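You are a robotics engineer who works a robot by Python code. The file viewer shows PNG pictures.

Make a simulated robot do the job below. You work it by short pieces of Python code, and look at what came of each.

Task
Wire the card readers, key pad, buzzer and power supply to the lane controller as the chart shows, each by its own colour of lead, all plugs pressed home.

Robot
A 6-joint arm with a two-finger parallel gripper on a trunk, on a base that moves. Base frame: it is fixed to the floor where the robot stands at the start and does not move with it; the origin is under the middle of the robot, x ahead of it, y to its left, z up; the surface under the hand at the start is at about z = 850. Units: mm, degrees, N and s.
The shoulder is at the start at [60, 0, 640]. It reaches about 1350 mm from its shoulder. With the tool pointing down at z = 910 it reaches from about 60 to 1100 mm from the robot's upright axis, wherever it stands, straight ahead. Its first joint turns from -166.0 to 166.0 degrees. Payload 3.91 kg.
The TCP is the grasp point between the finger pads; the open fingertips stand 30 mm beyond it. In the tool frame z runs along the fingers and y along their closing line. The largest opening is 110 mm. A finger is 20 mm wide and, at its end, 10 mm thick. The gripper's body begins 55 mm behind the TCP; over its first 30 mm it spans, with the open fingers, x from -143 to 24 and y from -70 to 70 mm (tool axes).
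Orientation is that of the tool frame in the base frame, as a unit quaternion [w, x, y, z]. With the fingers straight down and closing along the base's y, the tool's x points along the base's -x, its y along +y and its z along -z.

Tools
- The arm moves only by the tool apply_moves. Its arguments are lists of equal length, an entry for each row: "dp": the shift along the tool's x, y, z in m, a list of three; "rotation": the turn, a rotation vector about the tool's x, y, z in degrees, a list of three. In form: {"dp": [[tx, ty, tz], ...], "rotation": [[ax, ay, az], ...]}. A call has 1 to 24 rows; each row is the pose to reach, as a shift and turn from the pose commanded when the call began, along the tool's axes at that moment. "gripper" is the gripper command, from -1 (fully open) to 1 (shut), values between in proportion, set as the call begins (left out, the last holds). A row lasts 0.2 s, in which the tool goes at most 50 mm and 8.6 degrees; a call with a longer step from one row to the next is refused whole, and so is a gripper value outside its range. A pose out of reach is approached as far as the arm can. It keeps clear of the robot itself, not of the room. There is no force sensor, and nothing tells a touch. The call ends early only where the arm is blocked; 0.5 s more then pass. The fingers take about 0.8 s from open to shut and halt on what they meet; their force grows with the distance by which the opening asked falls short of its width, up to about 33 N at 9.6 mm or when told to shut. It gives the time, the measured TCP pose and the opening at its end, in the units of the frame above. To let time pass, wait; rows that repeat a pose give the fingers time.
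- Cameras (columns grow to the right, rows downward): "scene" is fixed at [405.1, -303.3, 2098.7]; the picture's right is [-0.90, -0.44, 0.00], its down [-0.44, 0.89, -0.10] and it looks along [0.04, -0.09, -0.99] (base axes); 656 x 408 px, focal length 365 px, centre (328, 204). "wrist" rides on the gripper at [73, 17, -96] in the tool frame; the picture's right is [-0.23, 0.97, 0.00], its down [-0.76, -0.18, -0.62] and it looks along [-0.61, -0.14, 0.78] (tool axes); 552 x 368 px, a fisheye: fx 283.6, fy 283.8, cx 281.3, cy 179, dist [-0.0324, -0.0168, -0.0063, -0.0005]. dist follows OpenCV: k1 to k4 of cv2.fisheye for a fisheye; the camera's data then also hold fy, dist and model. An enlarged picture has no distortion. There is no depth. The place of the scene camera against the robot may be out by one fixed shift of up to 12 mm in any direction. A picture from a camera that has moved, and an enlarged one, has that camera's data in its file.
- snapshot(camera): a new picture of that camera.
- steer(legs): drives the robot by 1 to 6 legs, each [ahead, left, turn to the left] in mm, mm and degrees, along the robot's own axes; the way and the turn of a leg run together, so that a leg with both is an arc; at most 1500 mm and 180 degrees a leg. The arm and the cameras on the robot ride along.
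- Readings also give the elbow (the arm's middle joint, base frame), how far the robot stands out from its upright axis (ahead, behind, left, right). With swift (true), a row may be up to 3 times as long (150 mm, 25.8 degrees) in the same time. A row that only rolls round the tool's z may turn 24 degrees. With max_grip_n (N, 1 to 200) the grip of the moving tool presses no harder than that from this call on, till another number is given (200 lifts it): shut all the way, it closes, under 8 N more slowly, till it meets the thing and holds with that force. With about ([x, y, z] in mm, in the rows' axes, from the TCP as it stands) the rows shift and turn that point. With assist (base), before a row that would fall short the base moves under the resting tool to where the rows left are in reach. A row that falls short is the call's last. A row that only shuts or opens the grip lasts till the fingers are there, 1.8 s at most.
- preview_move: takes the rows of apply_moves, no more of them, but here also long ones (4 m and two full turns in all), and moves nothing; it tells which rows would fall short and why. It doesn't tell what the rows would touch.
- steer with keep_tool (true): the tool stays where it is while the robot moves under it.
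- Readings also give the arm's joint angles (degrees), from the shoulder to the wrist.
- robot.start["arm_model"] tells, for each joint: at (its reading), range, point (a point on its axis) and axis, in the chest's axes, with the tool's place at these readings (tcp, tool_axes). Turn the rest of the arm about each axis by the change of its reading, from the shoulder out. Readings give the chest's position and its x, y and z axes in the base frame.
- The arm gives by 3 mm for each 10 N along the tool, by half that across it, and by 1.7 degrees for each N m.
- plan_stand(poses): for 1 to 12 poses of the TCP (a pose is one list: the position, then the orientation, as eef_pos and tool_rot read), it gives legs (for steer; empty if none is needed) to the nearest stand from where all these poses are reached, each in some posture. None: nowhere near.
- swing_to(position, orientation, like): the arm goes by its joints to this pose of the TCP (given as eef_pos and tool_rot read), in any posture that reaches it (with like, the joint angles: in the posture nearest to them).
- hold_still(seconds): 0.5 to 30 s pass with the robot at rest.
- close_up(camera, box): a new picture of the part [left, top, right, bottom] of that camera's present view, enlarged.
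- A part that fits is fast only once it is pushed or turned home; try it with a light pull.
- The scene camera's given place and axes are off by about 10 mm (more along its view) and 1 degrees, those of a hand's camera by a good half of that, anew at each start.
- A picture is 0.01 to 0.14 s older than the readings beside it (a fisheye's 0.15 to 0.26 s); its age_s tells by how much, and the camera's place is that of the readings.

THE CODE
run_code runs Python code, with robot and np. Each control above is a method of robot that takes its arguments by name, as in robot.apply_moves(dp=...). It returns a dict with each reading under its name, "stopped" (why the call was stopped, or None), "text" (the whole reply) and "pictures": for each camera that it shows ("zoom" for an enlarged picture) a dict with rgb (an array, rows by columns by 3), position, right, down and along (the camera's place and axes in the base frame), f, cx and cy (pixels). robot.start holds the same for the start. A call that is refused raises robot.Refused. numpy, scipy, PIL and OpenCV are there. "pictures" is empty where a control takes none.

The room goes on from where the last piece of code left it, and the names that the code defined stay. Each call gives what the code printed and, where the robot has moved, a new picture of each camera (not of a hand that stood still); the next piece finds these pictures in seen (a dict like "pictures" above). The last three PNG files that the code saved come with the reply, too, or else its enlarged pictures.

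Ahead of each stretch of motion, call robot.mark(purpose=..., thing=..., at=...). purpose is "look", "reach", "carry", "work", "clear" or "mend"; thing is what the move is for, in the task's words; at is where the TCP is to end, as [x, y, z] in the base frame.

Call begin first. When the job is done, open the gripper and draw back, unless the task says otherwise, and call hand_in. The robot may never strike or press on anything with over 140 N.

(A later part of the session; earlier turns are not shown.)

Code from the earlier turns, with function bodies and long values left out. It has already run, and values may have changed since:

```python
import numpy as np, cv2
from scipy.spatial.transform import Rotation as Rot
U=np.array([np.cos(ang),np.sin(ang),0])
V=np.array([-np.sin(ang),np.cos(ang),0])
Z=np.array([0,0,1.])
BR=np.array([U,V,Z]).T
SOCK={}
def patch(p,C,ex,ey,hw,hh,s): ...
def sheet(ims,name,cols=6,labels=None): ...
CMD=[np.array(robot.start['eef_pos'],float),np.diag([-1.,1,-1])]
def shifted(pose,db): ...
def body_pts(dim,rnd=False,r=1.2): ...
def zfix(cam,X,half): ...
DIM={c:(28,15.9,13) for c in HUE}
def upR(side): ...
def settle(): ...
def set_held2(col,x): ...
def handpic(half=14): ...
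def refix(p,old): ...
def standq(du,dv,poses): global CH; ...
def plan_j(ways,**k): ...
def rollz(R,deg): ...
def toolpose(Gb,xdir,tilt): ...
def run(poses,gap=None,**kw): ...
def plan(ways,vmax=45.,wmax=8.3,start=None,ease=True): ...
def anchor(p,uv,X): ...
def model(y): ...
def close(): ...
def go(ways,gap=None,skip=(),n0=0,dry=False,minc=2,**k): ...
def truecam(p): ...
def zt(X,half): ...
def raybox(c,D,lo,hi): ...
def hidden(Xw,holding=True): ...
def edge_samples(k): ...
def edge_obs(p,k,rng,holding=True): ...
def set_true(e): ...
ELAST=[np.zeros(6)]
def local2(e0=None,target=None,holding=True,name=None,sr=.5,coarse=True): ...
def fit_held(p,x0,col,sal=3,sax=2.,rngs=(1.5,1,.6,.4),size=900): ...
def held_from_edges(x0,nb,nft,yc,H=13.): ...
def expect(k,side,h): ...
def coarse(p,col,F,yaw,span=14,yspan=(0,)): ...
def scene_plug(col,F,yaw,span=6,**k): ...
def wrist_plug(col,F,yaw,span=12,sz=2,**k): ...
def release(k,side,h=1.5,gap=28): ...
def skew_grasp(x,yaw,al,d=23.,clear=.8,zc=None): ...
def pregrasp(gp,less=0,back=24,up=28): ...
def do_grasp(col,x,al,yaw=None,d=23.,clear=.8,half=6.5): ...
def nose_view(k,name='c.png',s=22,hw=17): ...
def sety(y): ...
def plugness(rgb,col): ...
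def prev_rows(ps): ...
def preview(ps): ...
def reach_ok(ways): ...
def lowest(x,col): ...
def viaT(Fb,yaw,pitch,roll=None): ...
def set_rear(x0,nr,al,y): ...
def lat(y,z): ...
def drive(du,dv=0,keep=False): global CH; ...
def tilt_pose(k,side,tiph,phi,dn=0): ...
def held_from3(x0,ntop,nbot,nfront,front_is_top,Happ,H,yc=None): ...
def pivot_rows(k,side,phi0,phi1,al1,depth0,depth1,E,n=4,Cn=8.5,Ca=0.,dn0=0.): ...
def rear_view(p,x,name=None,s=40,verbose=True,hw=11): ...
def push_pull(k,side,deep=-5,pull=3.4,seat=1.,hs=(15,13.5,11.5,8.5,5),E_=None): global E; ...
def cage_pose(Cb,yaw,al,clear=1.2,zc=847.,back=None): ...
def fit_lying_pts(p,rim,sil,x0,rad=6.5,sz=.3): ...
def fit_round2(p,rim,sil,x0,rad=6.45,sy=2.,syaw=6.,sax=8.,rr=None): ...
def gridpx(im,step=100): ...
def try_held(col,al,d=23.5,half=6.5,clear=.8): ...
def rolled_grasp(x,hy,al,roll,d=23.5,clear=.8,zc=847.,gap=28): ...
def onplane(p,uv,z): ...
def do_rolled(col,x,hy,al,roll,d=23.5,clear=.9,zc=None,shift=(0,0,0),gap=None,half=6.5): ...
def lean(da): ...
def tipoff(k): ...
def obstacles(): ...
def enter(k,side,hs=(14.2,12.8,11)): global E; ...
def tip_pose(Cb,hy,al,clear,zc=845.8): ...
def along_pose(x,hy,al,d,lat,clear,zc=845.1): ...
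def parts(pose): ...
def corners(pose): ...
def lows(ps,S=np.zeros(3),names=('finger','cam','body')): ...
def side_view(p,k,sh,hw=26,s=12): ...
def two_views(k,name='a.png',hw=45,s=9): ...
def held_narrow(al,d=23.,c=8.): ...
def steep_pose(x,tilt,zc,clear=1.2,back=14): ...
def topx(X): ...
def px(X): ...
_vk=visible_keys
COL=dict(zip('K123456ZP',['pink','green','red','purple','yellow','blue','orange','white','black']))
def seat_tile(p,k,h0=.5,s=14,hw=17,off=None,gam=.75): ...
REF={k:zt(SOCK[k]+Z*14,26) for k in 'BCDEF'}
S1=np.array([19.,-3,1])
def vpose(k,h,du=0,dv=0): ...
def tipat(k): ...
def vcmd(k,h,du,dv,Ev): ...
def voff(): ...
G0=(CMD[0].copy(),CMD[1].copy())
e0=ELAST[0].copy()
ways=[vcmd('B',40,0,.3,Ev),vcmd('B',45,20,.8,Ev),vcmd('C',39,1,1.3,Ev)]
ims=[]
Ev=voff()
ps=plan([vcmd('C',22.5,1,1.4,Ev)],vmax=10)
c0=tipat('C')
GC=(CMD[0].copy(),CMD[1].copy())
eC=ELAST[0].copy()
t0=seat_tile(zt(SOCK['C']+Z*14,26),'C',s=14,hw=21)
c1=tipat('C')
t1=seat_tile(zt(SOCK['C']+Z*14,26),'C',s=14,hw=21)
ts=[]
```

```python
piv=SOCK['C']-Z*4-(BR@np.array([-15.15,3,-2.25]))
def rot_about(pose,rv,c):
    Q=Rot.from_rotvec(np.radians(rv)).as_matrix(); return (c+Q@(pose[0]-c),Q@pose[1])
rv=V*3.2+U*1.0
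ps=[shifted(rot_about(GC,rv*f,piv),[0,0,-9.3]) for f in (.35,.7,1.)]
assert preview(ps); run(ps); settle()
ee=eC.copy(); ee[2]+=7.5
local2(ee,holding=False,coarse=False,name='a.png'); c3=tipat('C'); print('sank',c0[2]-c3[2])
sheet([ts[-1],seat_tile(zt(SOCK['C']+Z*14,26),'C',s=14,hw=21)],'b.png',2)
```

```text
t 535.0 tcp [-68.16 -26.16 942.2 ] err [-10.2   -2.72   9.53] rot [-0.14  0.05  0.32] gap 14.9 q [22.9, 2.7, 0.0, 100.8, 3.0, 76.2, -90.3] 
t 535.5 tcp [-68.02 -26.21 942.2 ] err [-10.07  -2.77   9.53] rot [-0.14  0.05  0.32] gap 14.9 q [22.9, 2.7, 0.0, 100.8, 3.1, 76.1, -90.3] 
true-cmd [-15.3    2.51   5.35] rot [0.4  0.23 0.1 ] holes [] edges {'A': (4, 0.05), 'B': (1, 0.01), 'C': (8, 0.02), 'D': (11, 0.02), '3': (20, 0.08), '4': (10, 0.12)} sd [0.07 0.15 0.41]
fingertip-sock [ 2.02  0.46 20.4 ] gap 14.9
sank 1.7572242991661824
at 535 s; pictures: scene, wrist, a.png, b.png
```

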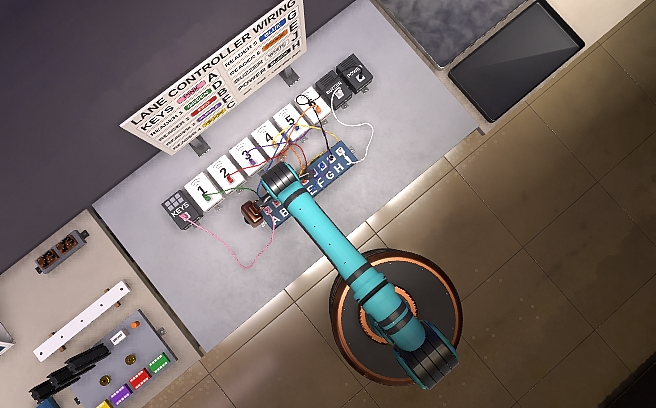

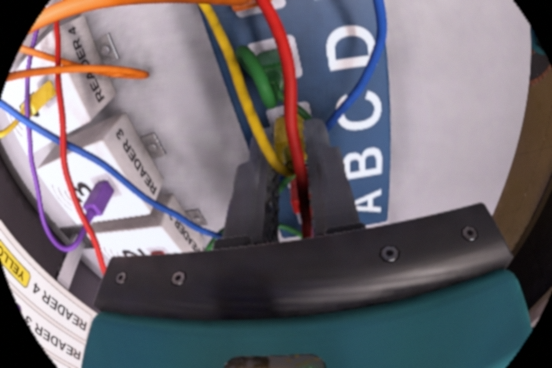

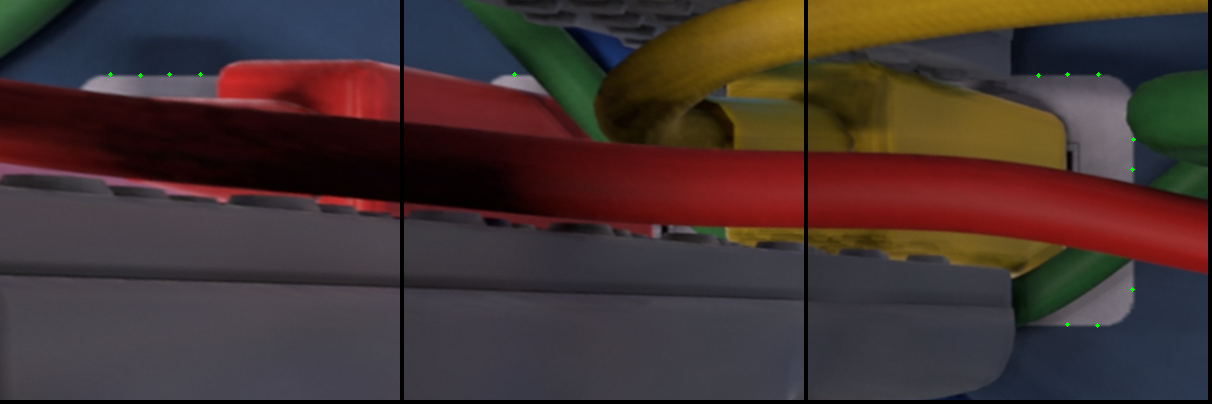

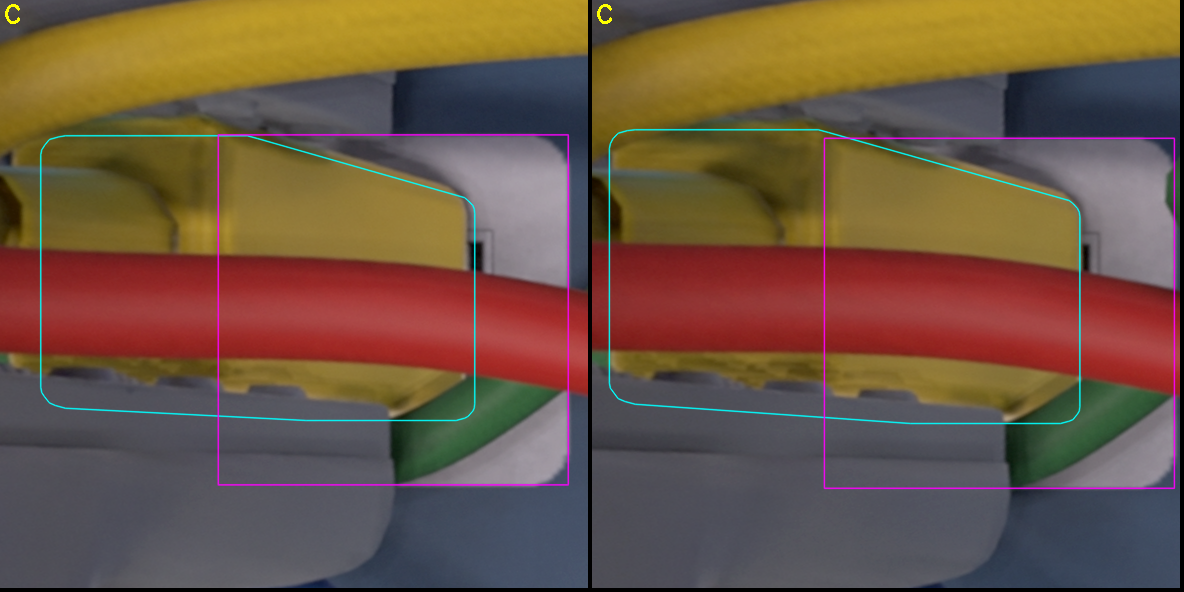

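```python
def foot_tile(k,p=None,s=22,hw=11,gam=.65):
    p=zt(SOCK[k],hw+3) if p is None else p; c=p['position']; d=(c-SOCK[k])@BR
    im=patch(p,SOCK[k],U,V,hw,hw,s); im=im.astype(float); im=(255*np.clip(im/max(np.percentile(im,98),60),0,1)**gam).astype(np.uint8).copy()
    def px(X):
        X=np.atleast_2d(X); X=c+(X-c)*((SOCK[k][2]-c[2])/(X[:,2]-c[2]))[:,None]; b=(X-SOCK[k])@BR
        return np.round(np.c_[(hw+b[:,0])*s-.5,(hw-b[:,1])*s-.5]*8).astype(np.int32)
    col=COL[k]; X=SOCK[k]+Z*.4+body_pts(DIM[col],col in('white','black'))@upR(180).T
    ov=im.copy(); cv2.polylines(ov,[cv2.convexHull(px(X))],True,(0,255,255),1,cv2.LINE_AA,3); im=cv2.addWeighted(ov,.6,im,.4,0)
    cv2.putText(im,'%s %.2f %.2f'%(k,d[0]/d[2],d[1]/d[2]),(4,22),0,.7,(255,255,0),2); return im
ims=[]
for k in 'BCDE2345':
    try: ims.append(foot_tile(k))
    except Exception as ex: print(k,ex)
sheet(ims,'a.png',4)
sheet([foot_tile(k,REF[k]) for k in 'DEF'],'b.png',4)
```

```text
at 535 s; pictures: a.png, b.png
```

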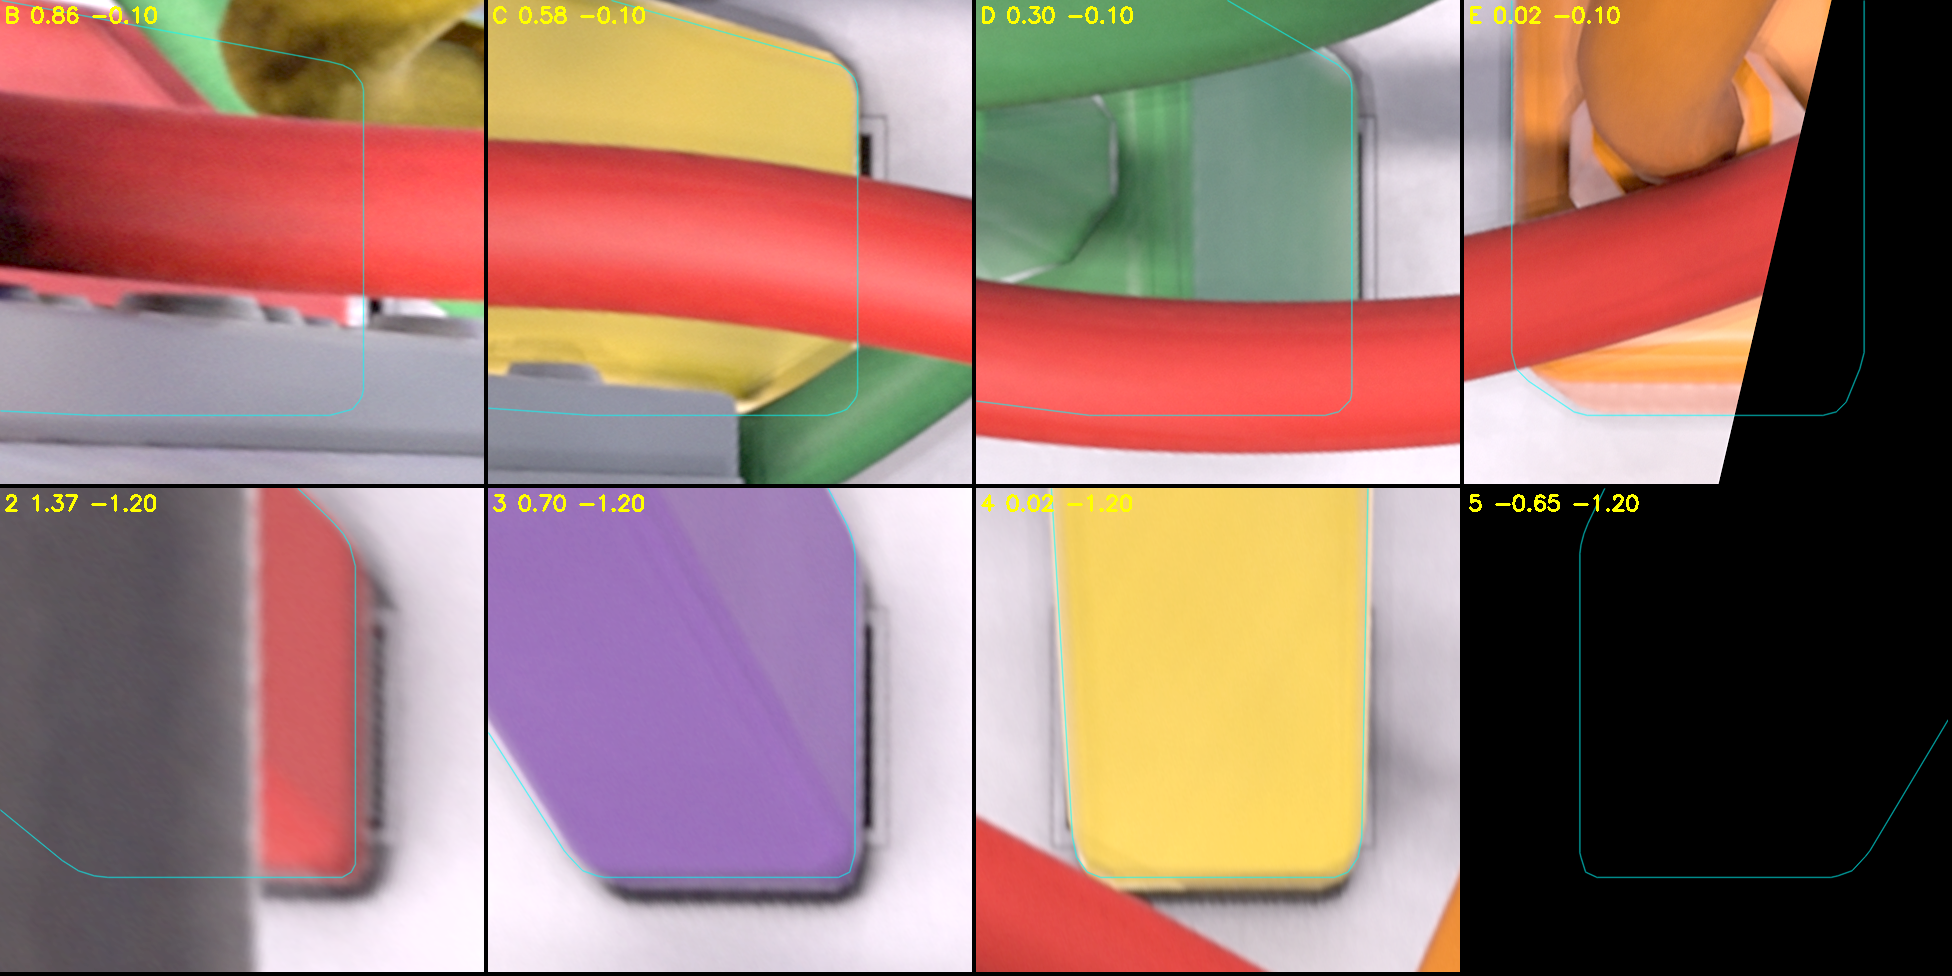

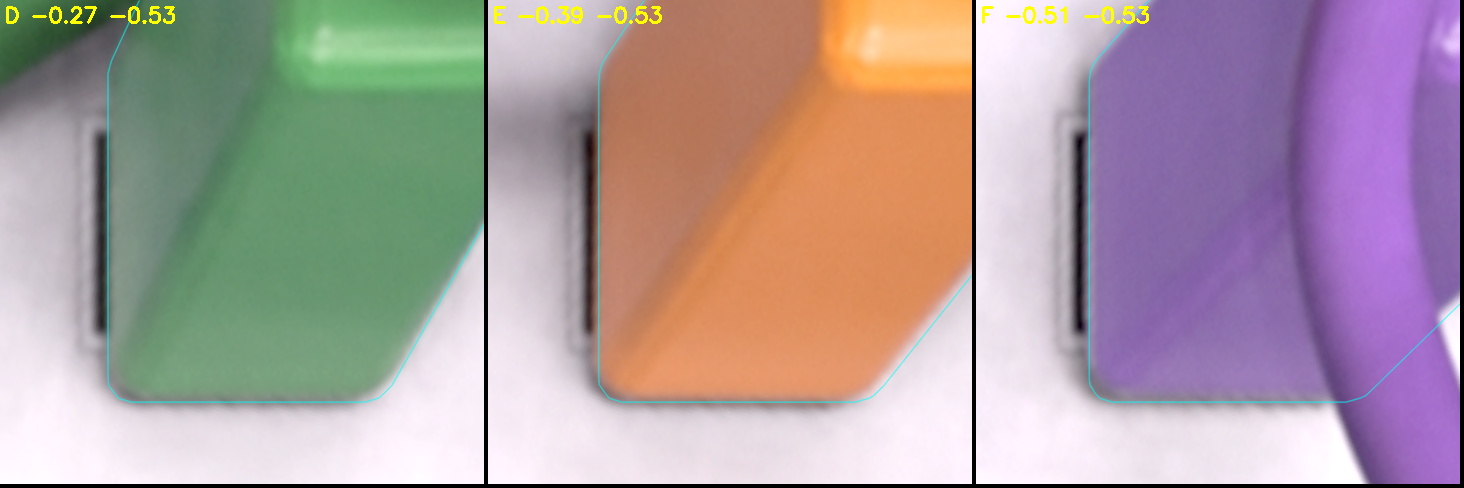

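```python
neutral=shifted(rot_about(GC,rv,piv),[0,0,-2.0])
robot.mark(purpose='mend',thing='red plug in port B, still 1 mm proud',at=[float(v) for v in G0[0]-Z*1.5])
run([shifted(neutral,[0,0,-3]),neutral]); run([neutral],gap=24)
EvB=(BR@np.array([-16.0,3.5,-1.8]),Ev[1])
ways=[vcmd('C',39,0,.5,Ev),vcmd('B',44,20,.5,EvB),vcmd('B',38,-1,.5,EvB),vcmd('B',20,-2,.5,EvB)]
ps=plan(ways,vmax=16); assert preview(ps); run(ps); settle()
local2(e0,holding=False,coarse=False); tipat('B')
sheet([foot_tile('B'),seat_tile(zt(SOCK['B']+Z*14,26),'B',s=11,hw=22),foot_tile('C')],'a.png',3)
```

```text
t 536.2 tcp [-68.05 -25.9  942.2 ] err [-10.1   -2.45   2.23] rot [-0.49  0.14  0.33] gap 14.9 q [22.9, 2.7, 0.0, 100.7, 3.0, 76.4, -90.3] 
t 536.8 tcp [-67.67 -24.3  941.2 ] err [-9.72 -0.86  1.23] rot [-0.23  0.52  0.43] gap 23.7 q [23.1, 2.7, 0.0, 100.7, 3.4, 76.3, -90.6] 
t 538.5 tcp [-111.35  -26.06  941.  ] err [-8.38 -2.21  1.54] rot [-0.22  0.53  0.43] gap 23.7 q [17.9, 3.2, 0.0, 100.1, 0.2, 77.2, -84.6] 
t 539.0 tcp [-111.35  -26.06  941.  ] err [-8.38 -2.21  1.54] rot [-0.16  0.63  0.43] gap 23.7 q [17.9, 3.2, 0.0, 100.1, 0.3, 77.2, -84.6] 
true-cmd [-16.19   3.58  -1.92] rot [0.26 0.7  0.09] holes [] edges {'A': (6, 0.16), 'B': (3, 0.09), 'C': (7, 0.06), '2': (19, 0.11), '3': (22, 0.04), '4': (12, 0.12)} sd [0.08 0.12 0.39]
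fingertip-sock [-2.25  0.6  19.88] gap 23.7
at 539 s; pictures: scene, wrist, a.png
```

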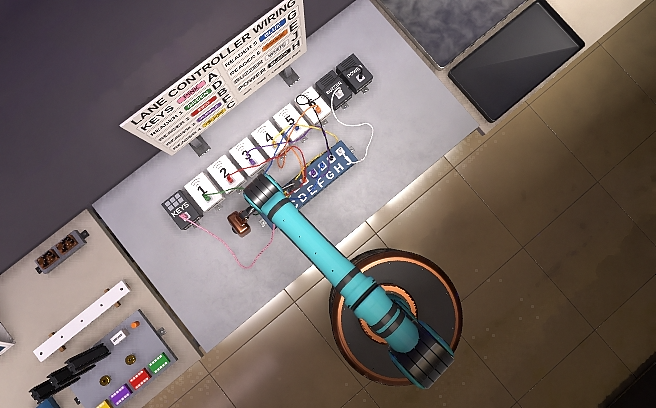

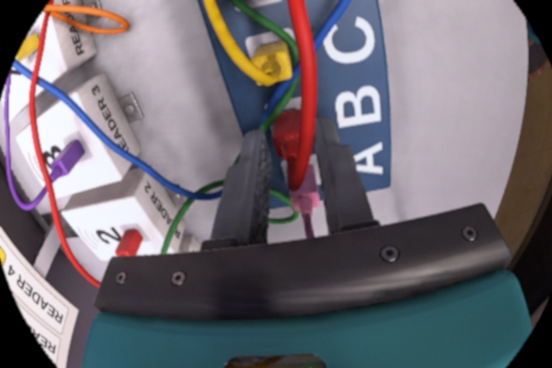

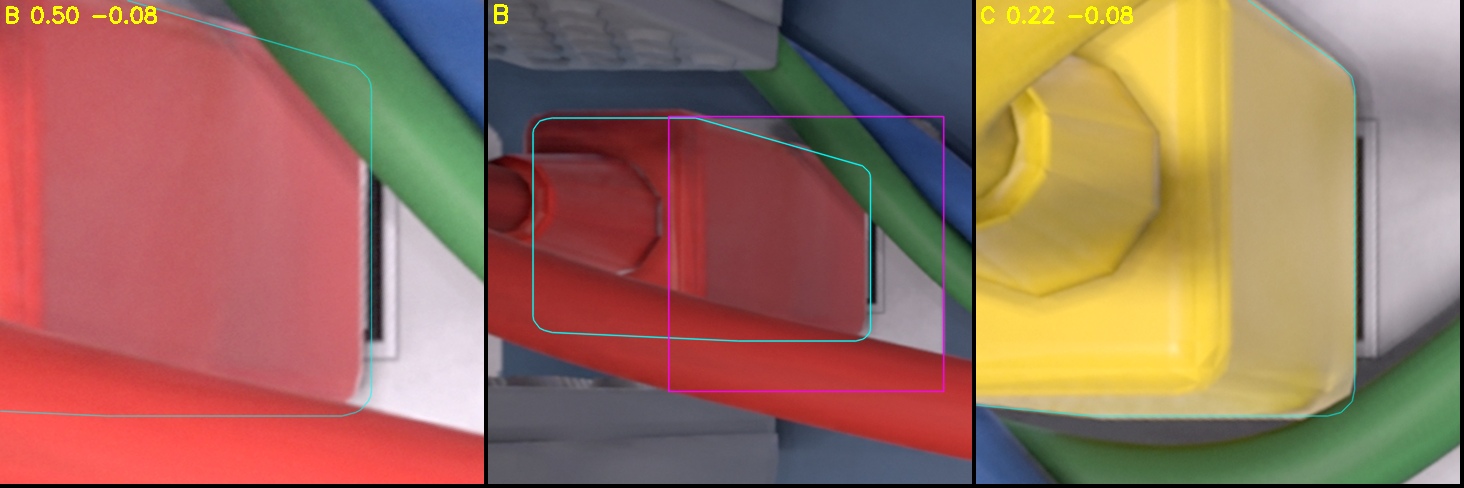

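```python
robot.mark(purpose='work',thing='red plug home in port B',at=[float(v) for v in CMD[0]-Z*1])
close(); settle()
local2(holding=False,coarse=False); b0=tipat('B'); GB=(CMD[0].copy(),CMD[1].copy()); eB=ELAST[0].copy()
t0=foot_tile('B')
pivB=SOCK['B']-Z*4-eB[:3]; rvB=U*1.0+V*.5
ps=[shifted(rot_about(GB,rvB*f,pivB),[0,0,-d]) for f,d in ((.2,4),(.6,7.5),(1.,10))]
assert preview(ps); run(ps); settle()
ee=eB.copy(); ee[2]+=9.3
local2(ee,holding=False,coarse=False); b1=tipat('B'); print('sank',b0[2]-b1[2])
sheet([t0,foot_tile('B'),seat_tile(zt(SOCK['B']+Z*14,26),'B',s=11,hw=22)],'a.png',3)
```

```text
t 539.6 tcp [-111.32  -26.38  940.9 ] err [-8.35 -2.52  1.44] rot [0.16 0.28 0.43] gap 15.0 q [17.8, 3.1, 0.0, 100.3, 0.0, 76.8, -84.5] 
t 540.1 tcp [-111.23  -26.34  940.9 ] err [-8.26 -2.48  1.44] rot [0.19 0.54 0.43] gap 15.0 q [17.9, 3.1, 0.0, 100.3, 0.1, 76.8, -84.6] 
true-cmd [-16.05   3.31  -2.06] rot [0.6  0.56 0.09] holes [] edges {'B': (1, 0.11), 'C': (7, 0.03), '2': (19, 0.04), '3': (22, 0.03), '4': (13, 0.06)} sd [0.09 0.12 0.44]
fingertip-sock [-2.1   0.37 19.74] gap 15.0
t 541.1 tcp [-111.48  -27.98  940.1 ] err [-8.98 -3.19 10.63] rot [0.24 0.18 0.43] gap 14.9 q [17.8, 2.7, 0.0, 100.9, 0.1, 75.4, -84.6] 
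t 541.6 tcp [-111.43  -27.85  940.  ] err [-8.93 -3.06 10.53] rot [0.3  0.27 0.43] gap 14.9 q [17.9, 2.7, 0.0, 100.9, 0.2, 75.5, -84.7] 
true-cmd [-16.18   3.02   7.27] rot [0.74 0.24 0.12] holes [] edges {'B': (1, 0.16), 'C': (8, 0.02), '2': (19, 0.03), '3': (23, 0.03), '4': (14, 0.04)} sd [0.09 0.11 0.43]
fingertip-sock [-1.99 -0.33 19.1 ] gap 14.9
sank 0.6444552590198782
at 542 s; pictures: scene, wrist, a.png
```

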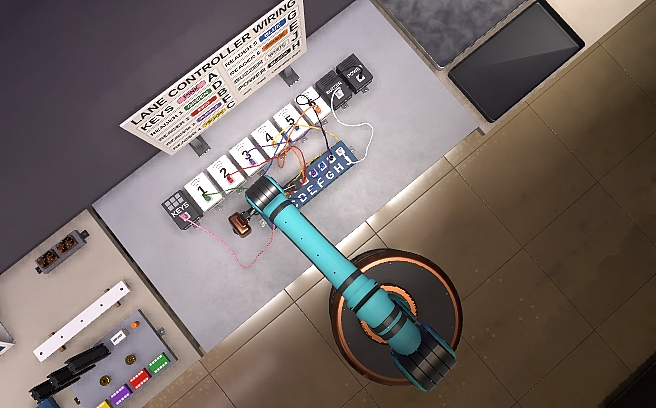

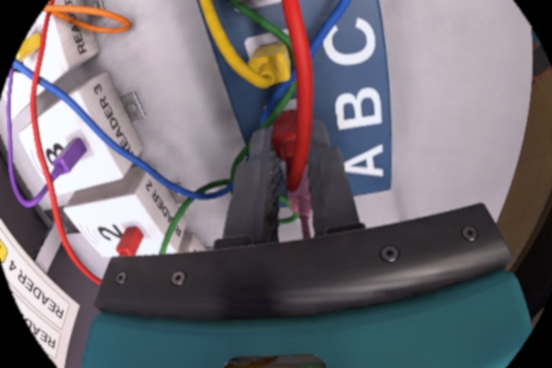

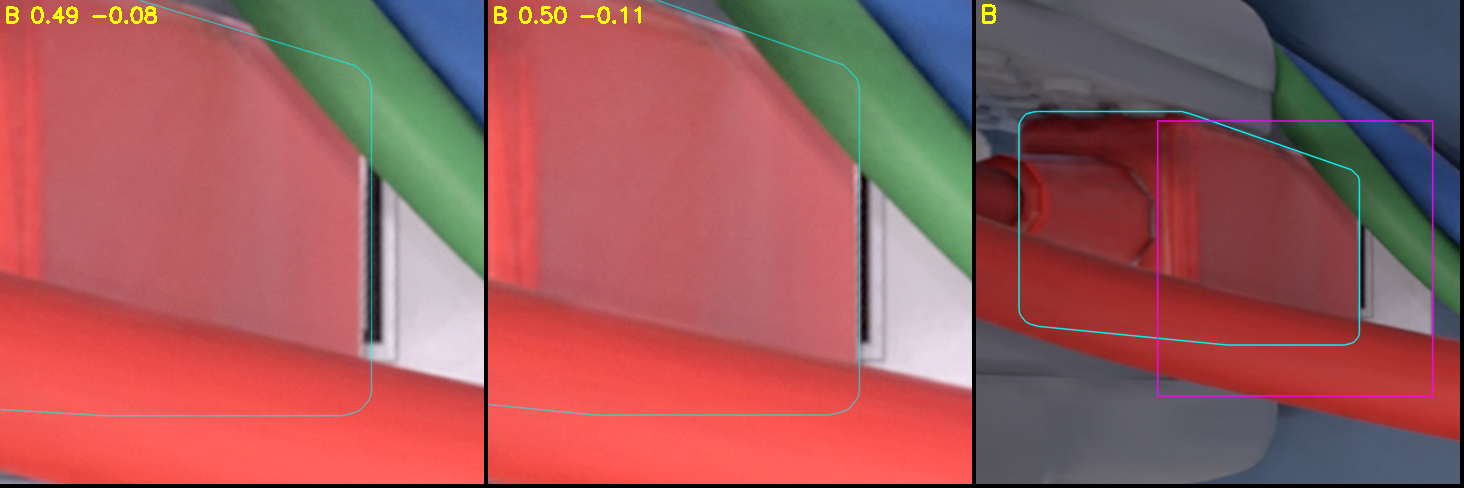

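```python
neutral=shifted(rot_about(GB,rvB,pivB),[0,0,-1.0])
fin=toolpose([20,-150,1075],-90,28)
ways=[shifted(neutral,[0,0,60]),toolpose([-92,-35,1030],-6,2),toolpose([-40,-105,1072],-48,15),fin]
ps=go(ways,dry=True,start=neutral,vmax=40); lows(ps[::2],S1,names=('finger','bulge','cam'))
robot.mark(purpose='clear',thing='red plug in port B',at=[float(v) for v in fin[0]])
run([shifted(neutral,[0,0,-4]),neutral]); run([neutral],gap=24)
n1=5
run(ps[:n1]); run(ps[n1:],gap=110); settle()
```

```text
qmin [ 19. -19.   0.  90.   0.  64. -85.   0.] qmax [ 34.   3.   0. 107.  12.  88. -11.   0.] maxstep [2. 2. 0. 4. 3. 4. 8. 0.]
clear [(-2.1, ('finger', 'plugB'), 0), (8.8, ('finger', 'plugC'), 0)]
rows 15
0 finger [-112  -44  927] bulge [-235  -55  999] cam [ -38  -54 1050]
1 finger [-108  -48 1004] bulge [-231  -54 1078] cam [ -27  -39 1126]
2 finger [ -94  -75 1044] bulge [-209  -52 1127] cam [  -5  -89 1160]
3 finger [ -83 -101 1058] bulge [-182  -52 1150] cam [   7 -144 1166]
4 finger [ -70 -123 1064] bulge [-146  -55 1165] cam [  12 -193 1162]
5 finger [ -15 -118 1065] bulge [ -46  -30 1174] cam [  11 -235 1154]
6 finger [   7 -140 1065] bulge [   2  -56 1182] cam [   2 -266 1145]
7 finger [  23 -153 1065] bulge [  34  -78 1187] cam [  -7 -281 1137]
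t 542.3 tcp [-111.46  -27.54  940.1 ] err [-8.96 -2.74  1.63] rot [-0.08  0.11  0.43] gap 14.9 q [17.8, 2.8, 0.0, 100.8, 0.1, 75.9, -84.5] 
t 543.0 tcp [-111.49  -27.22  940.6 ] err [-8.99 -2.43  2.13] rot [-0.08  0.11  0.43] gap 23.7 q [17.9, 2.7, 0.0, 100.8, 0.1, 75.9, -84.6] 
t 544.7 tcp [ -83.65  -58.16 1077.8 ] err [-8.3  -2.98  1.85] rot [-0.13  0.44  0.39] gap 23.7 q [22.1, -1.3, 0.0, 91.0, 5.2, 88.2, -71.8] 
t 547.3 tcp [  11.85 -163.15 1097.4 ] err [-8.15 -1.41  0.33] rot [-0.15  0.24  0.58] gap 109.9 q [32.9, -19.5, 0.0, 107.5, 5.4, 64.5, -10.8] 
t 547.8 tcp [  11.75 -163.41 1097.6 ] err [-8.25 -1.67  0.53] rot [0.05 0.39 0.61] gap 109.9 q [32.9, -19.6, 0.0, 107.5, 5.4, 64.5, -10.9]
at 548 s; pictures: scene, wrist
```

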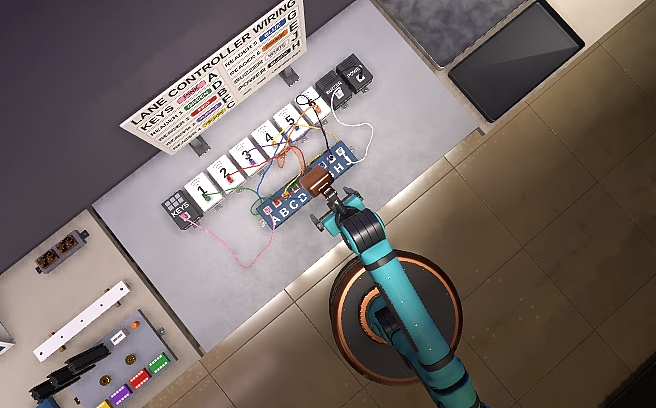

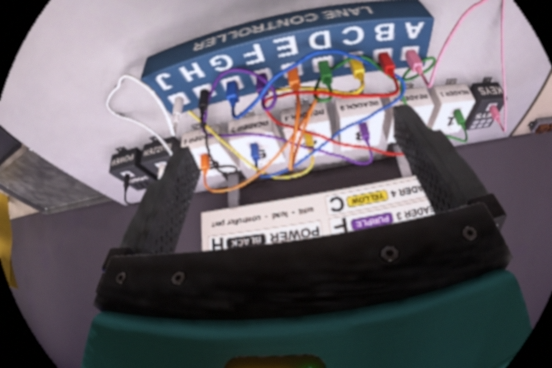

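```python
visible_keys=lambda: list('ABCDEFGHJK13456')
e=np.r_[BR@np.array([-14.,1,0]),BR@np.array([.4,.4,.1])]
set_true(e)
sheet([patch(zt(SOCK[k],26),SOCK[k],U,V,24,24,6) for k in 'ABDEGJ'],'c.png',6)
for i in range(3): e=local2(e,holding=False,coarse=False)
visible_keys=_vk
def foot2(k,s=13,hw=16):
    im=foot_tile(k,s=s,hw=hw); a=int(round((hw-12.5)*s)); b=int(round((hw+12.5)*s)); ov=im.copy(); cv2.rectangle(ov,(a,a),(b,b),(255,0,255),1); return cv2.addWeighted(ov,.5,im,.5,0)
sheet([foot2(k) for k in 'ABCDEFGH'],'a.png',4)
sheet([foot2(k) for k in 'JK13456P'],'b.png',4)
```

```text
true-cmd [-15.41   0.92  -0.03] rot [ 0.2  -0.16 -0.01] holes [] edges {'A': (11, 0.09), 'B': (11, 0.06), 'C': (4, 0.06), 'D': (12, 0.06), 'E': (9, 0.15), 'F': (12, 0.08), 'G': (12, 0.07), 'H': (9, 0.05), 'J': (12, 0.05), 'K': (9, 0.07), '1': (11, 0.03), '3': (10, 0.04), '4': (5, 0.04), '5': (12, 0.03), '6': (4, 0.03)} sd [0.4  0.2  0.12]
true-cmd [-15.45   1.51  -0.03] rot [ 0.2  -0.17 -0.01] holes [] edges {'A': (11, 0.09), 'B': (12, 0.05), 'C': (5, 0.08), 'D': (12, 0.11), 'E': (7, 0.15), 'F': (11, 0.1), 'G': (12, 0.07), 'H': (9, 0.05), 'J': (12, 0.06), 'K': (10, 0.13), '1': (11, 0.02), '3': (9, 0.04), '4': (6, 0.16), '5': (12, 0.04), '6': (3, 0.08)} sd [0.27 0.16 0.13]
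true-cmd [-15.43   0.71  -0.01] rot [ 0.2  -0.16 -0.01] holes [] edges {'A': (11, 0.09), 'B': (11, 0.06), 'C': (4, 0.06), 'D': (12, 0.07), 'E': (9, 0.14), 'F': (12, 0.06), 'G': (12, 0.07), 'H': (9, 0.05), 'J': (12, 0.06), 'K': (10, 0.08), '1': (11, 0.04), '3': (11, 0.03), '4': (5, 0.02), '5': (12, 0.05), '6': (3, 0.02)} sd [0.2  0.12 0.12]
at 548 s; pictures: c.png, a.png, b.png
```

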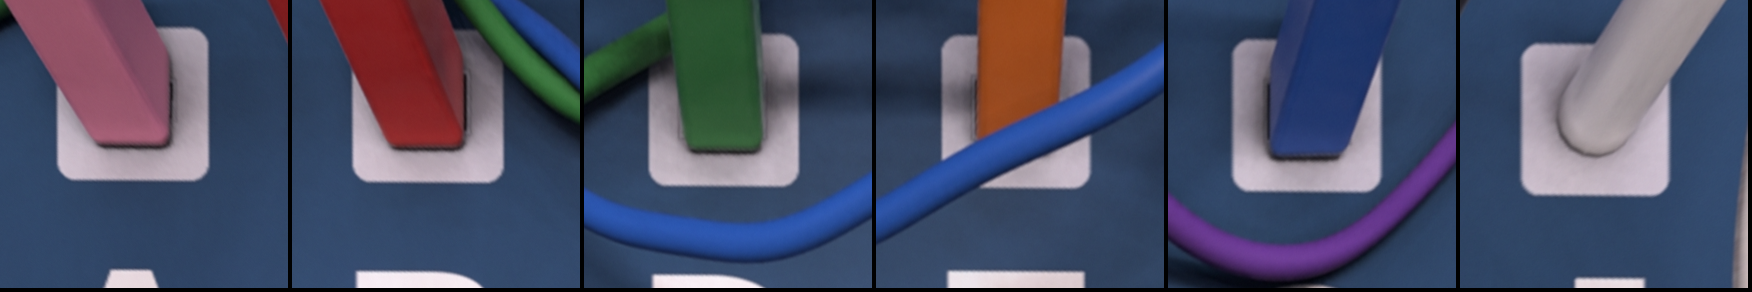

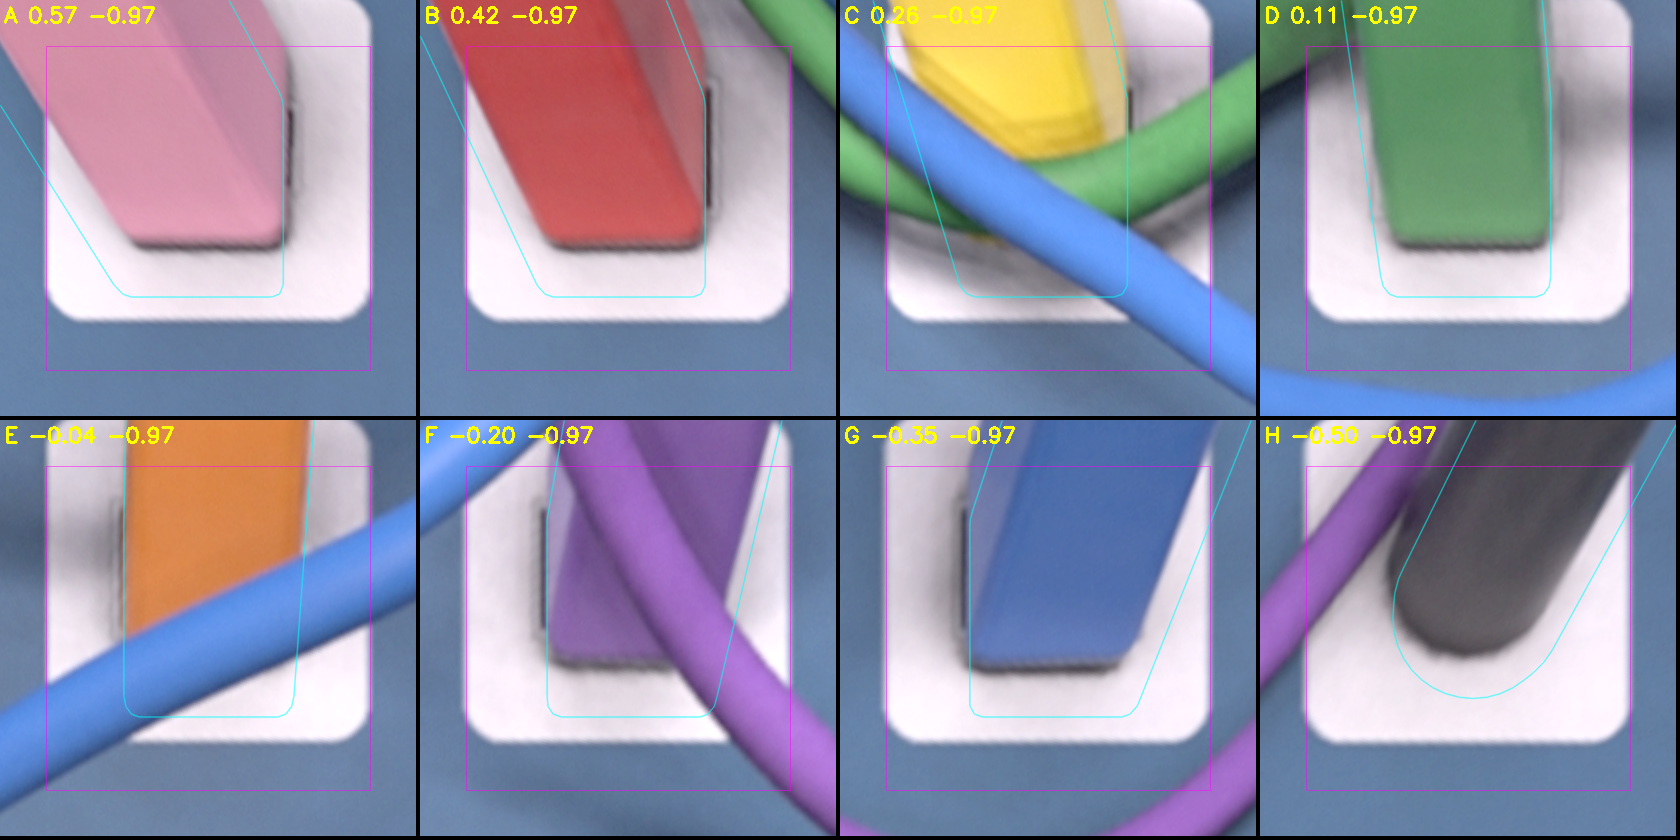

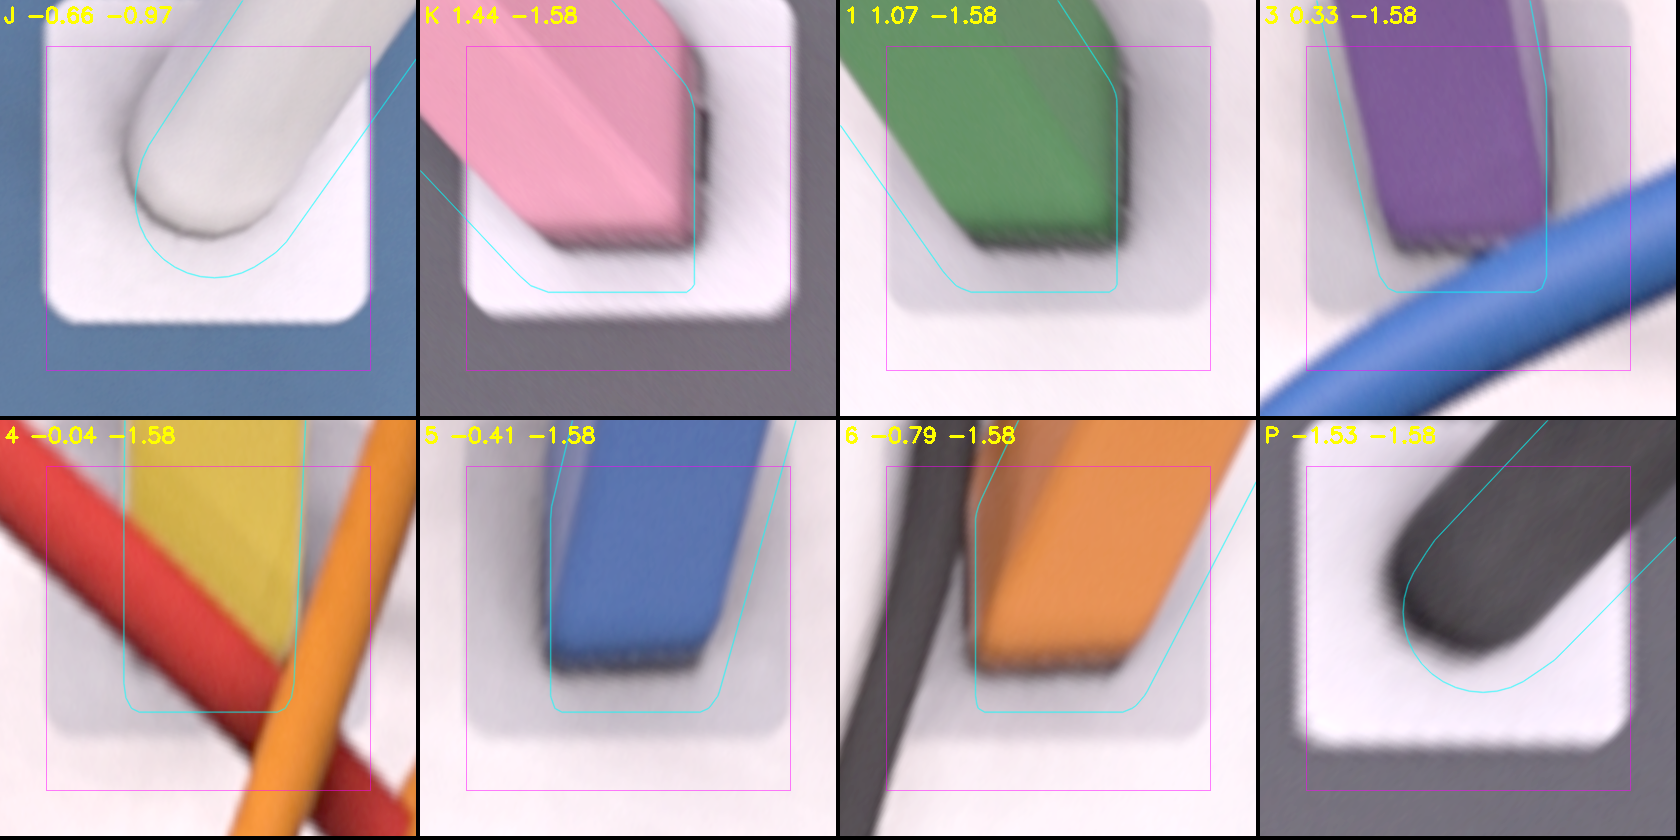

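```python
visible_keys=lambda: list('ABCDEFGHJK13456P')
e=np.r_[BR@np.array([-15.4,-3.0,0]),BR@np.array([.2,-.16,0])]
for i in range(2): e=local2(e,holding=False,coarse=False)
visible_keys=_vk
sheet([foot2(k) for k in 'ABGHJKZP'],'a.png',4)
sheet([foot2(k) for k in '1256'],'b.png',4)
SP={k:zfix('scene',SOCK[k]+Z*14,28) for k in 'BCZ'}
sheet([seat_tile(SP[k],k) for k in 'BCZ'],'c.png',3)
```

```text
true-cmd [-15.42  -3.18   0.27] rot [ 0.13 -0.17  0.01] holes [] edges {'A': (20, 0.07), 'B': (19, 0.07), 'C': (15, 0.06), 'D': (21, 0.06), 'E': (17, 0.13), 'F': (18, 0.07), 'G': (22, 0.06), 'H': (19, 0.06), 'J': (24, 0.12), 'K': (20, 0.1), '1': (20, 0.06), '3': (14, 0.05), '4': (9, 0.1), '5': (23, 0.07), '6': (11, 0.07), 'P': (23, 0.18)} sd [0.04 0.05 0.07]
true-cmd [-15.42  -3.18   0.28] rot [ 0.12 -0.17  0.01] holes [] edges {'A': (20, 0.08), 'B': (19, 0.07), 'C': (15, 0.06), 'D': (22, 0.06), 'E': (17, 0.14), 'F': (18, 0.07), 'G': (22, 0.06), 'H': (19, 0.06), 'J': (24, 0.12), 'K': (20, 0.15), '1': (20, 0.05), '3': (14, 0.05), '4': (9, 0.08), '5': (23, 0.08), '6': (12, 0.08), 'P': (23, 0.19)} sd [0.04 0.05 0.07]
at 548 s; pictures: a.png, b.png, c.png
```

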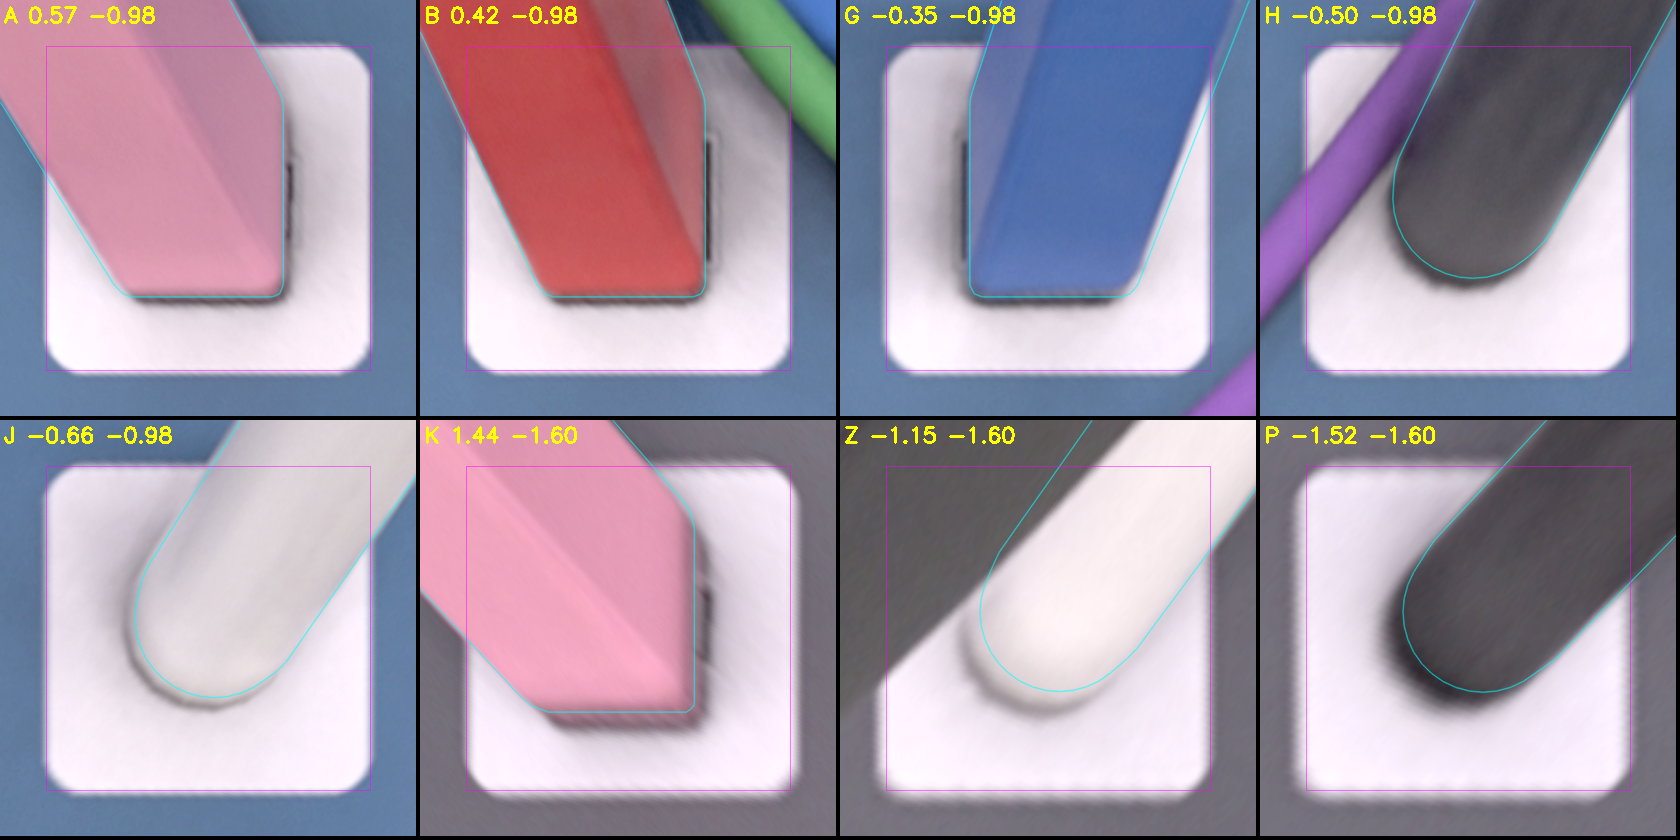

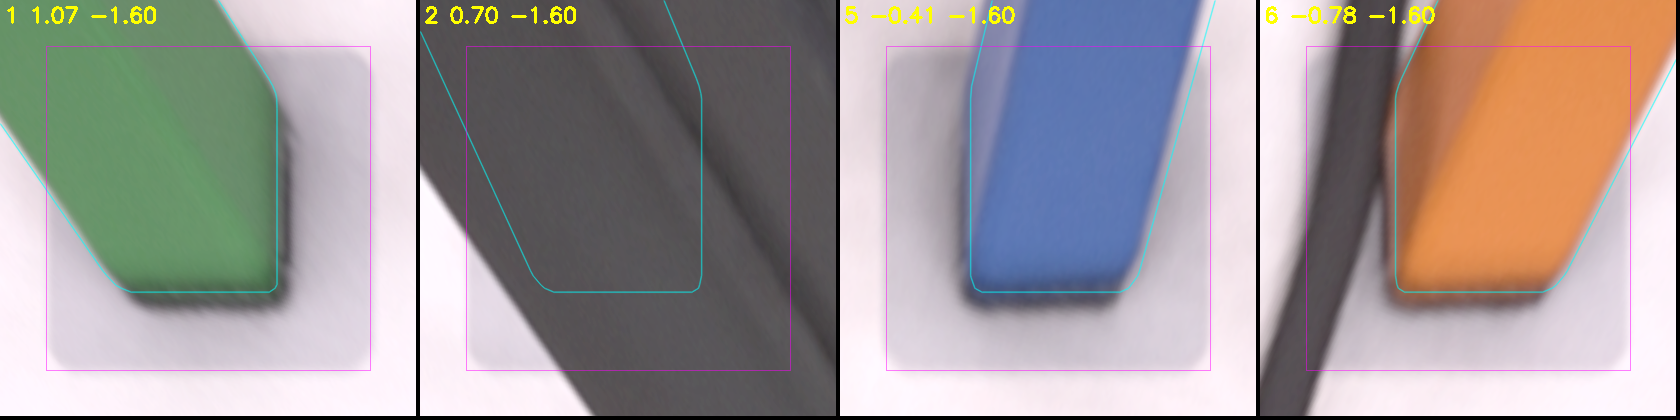

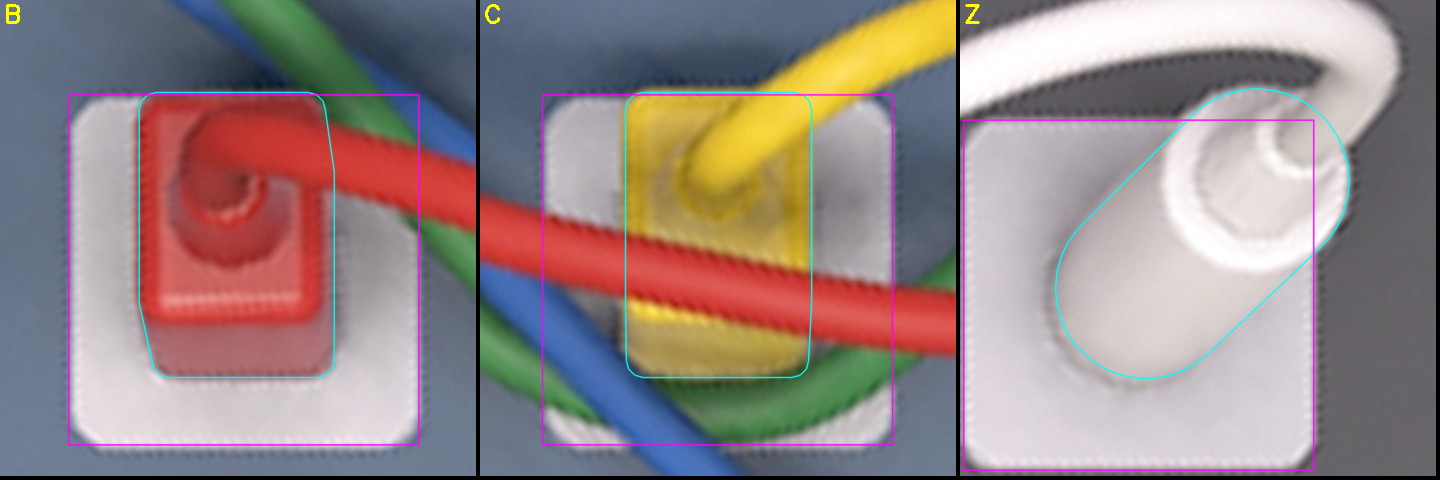

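Request:
hand_in()

```text
Handed in.
```

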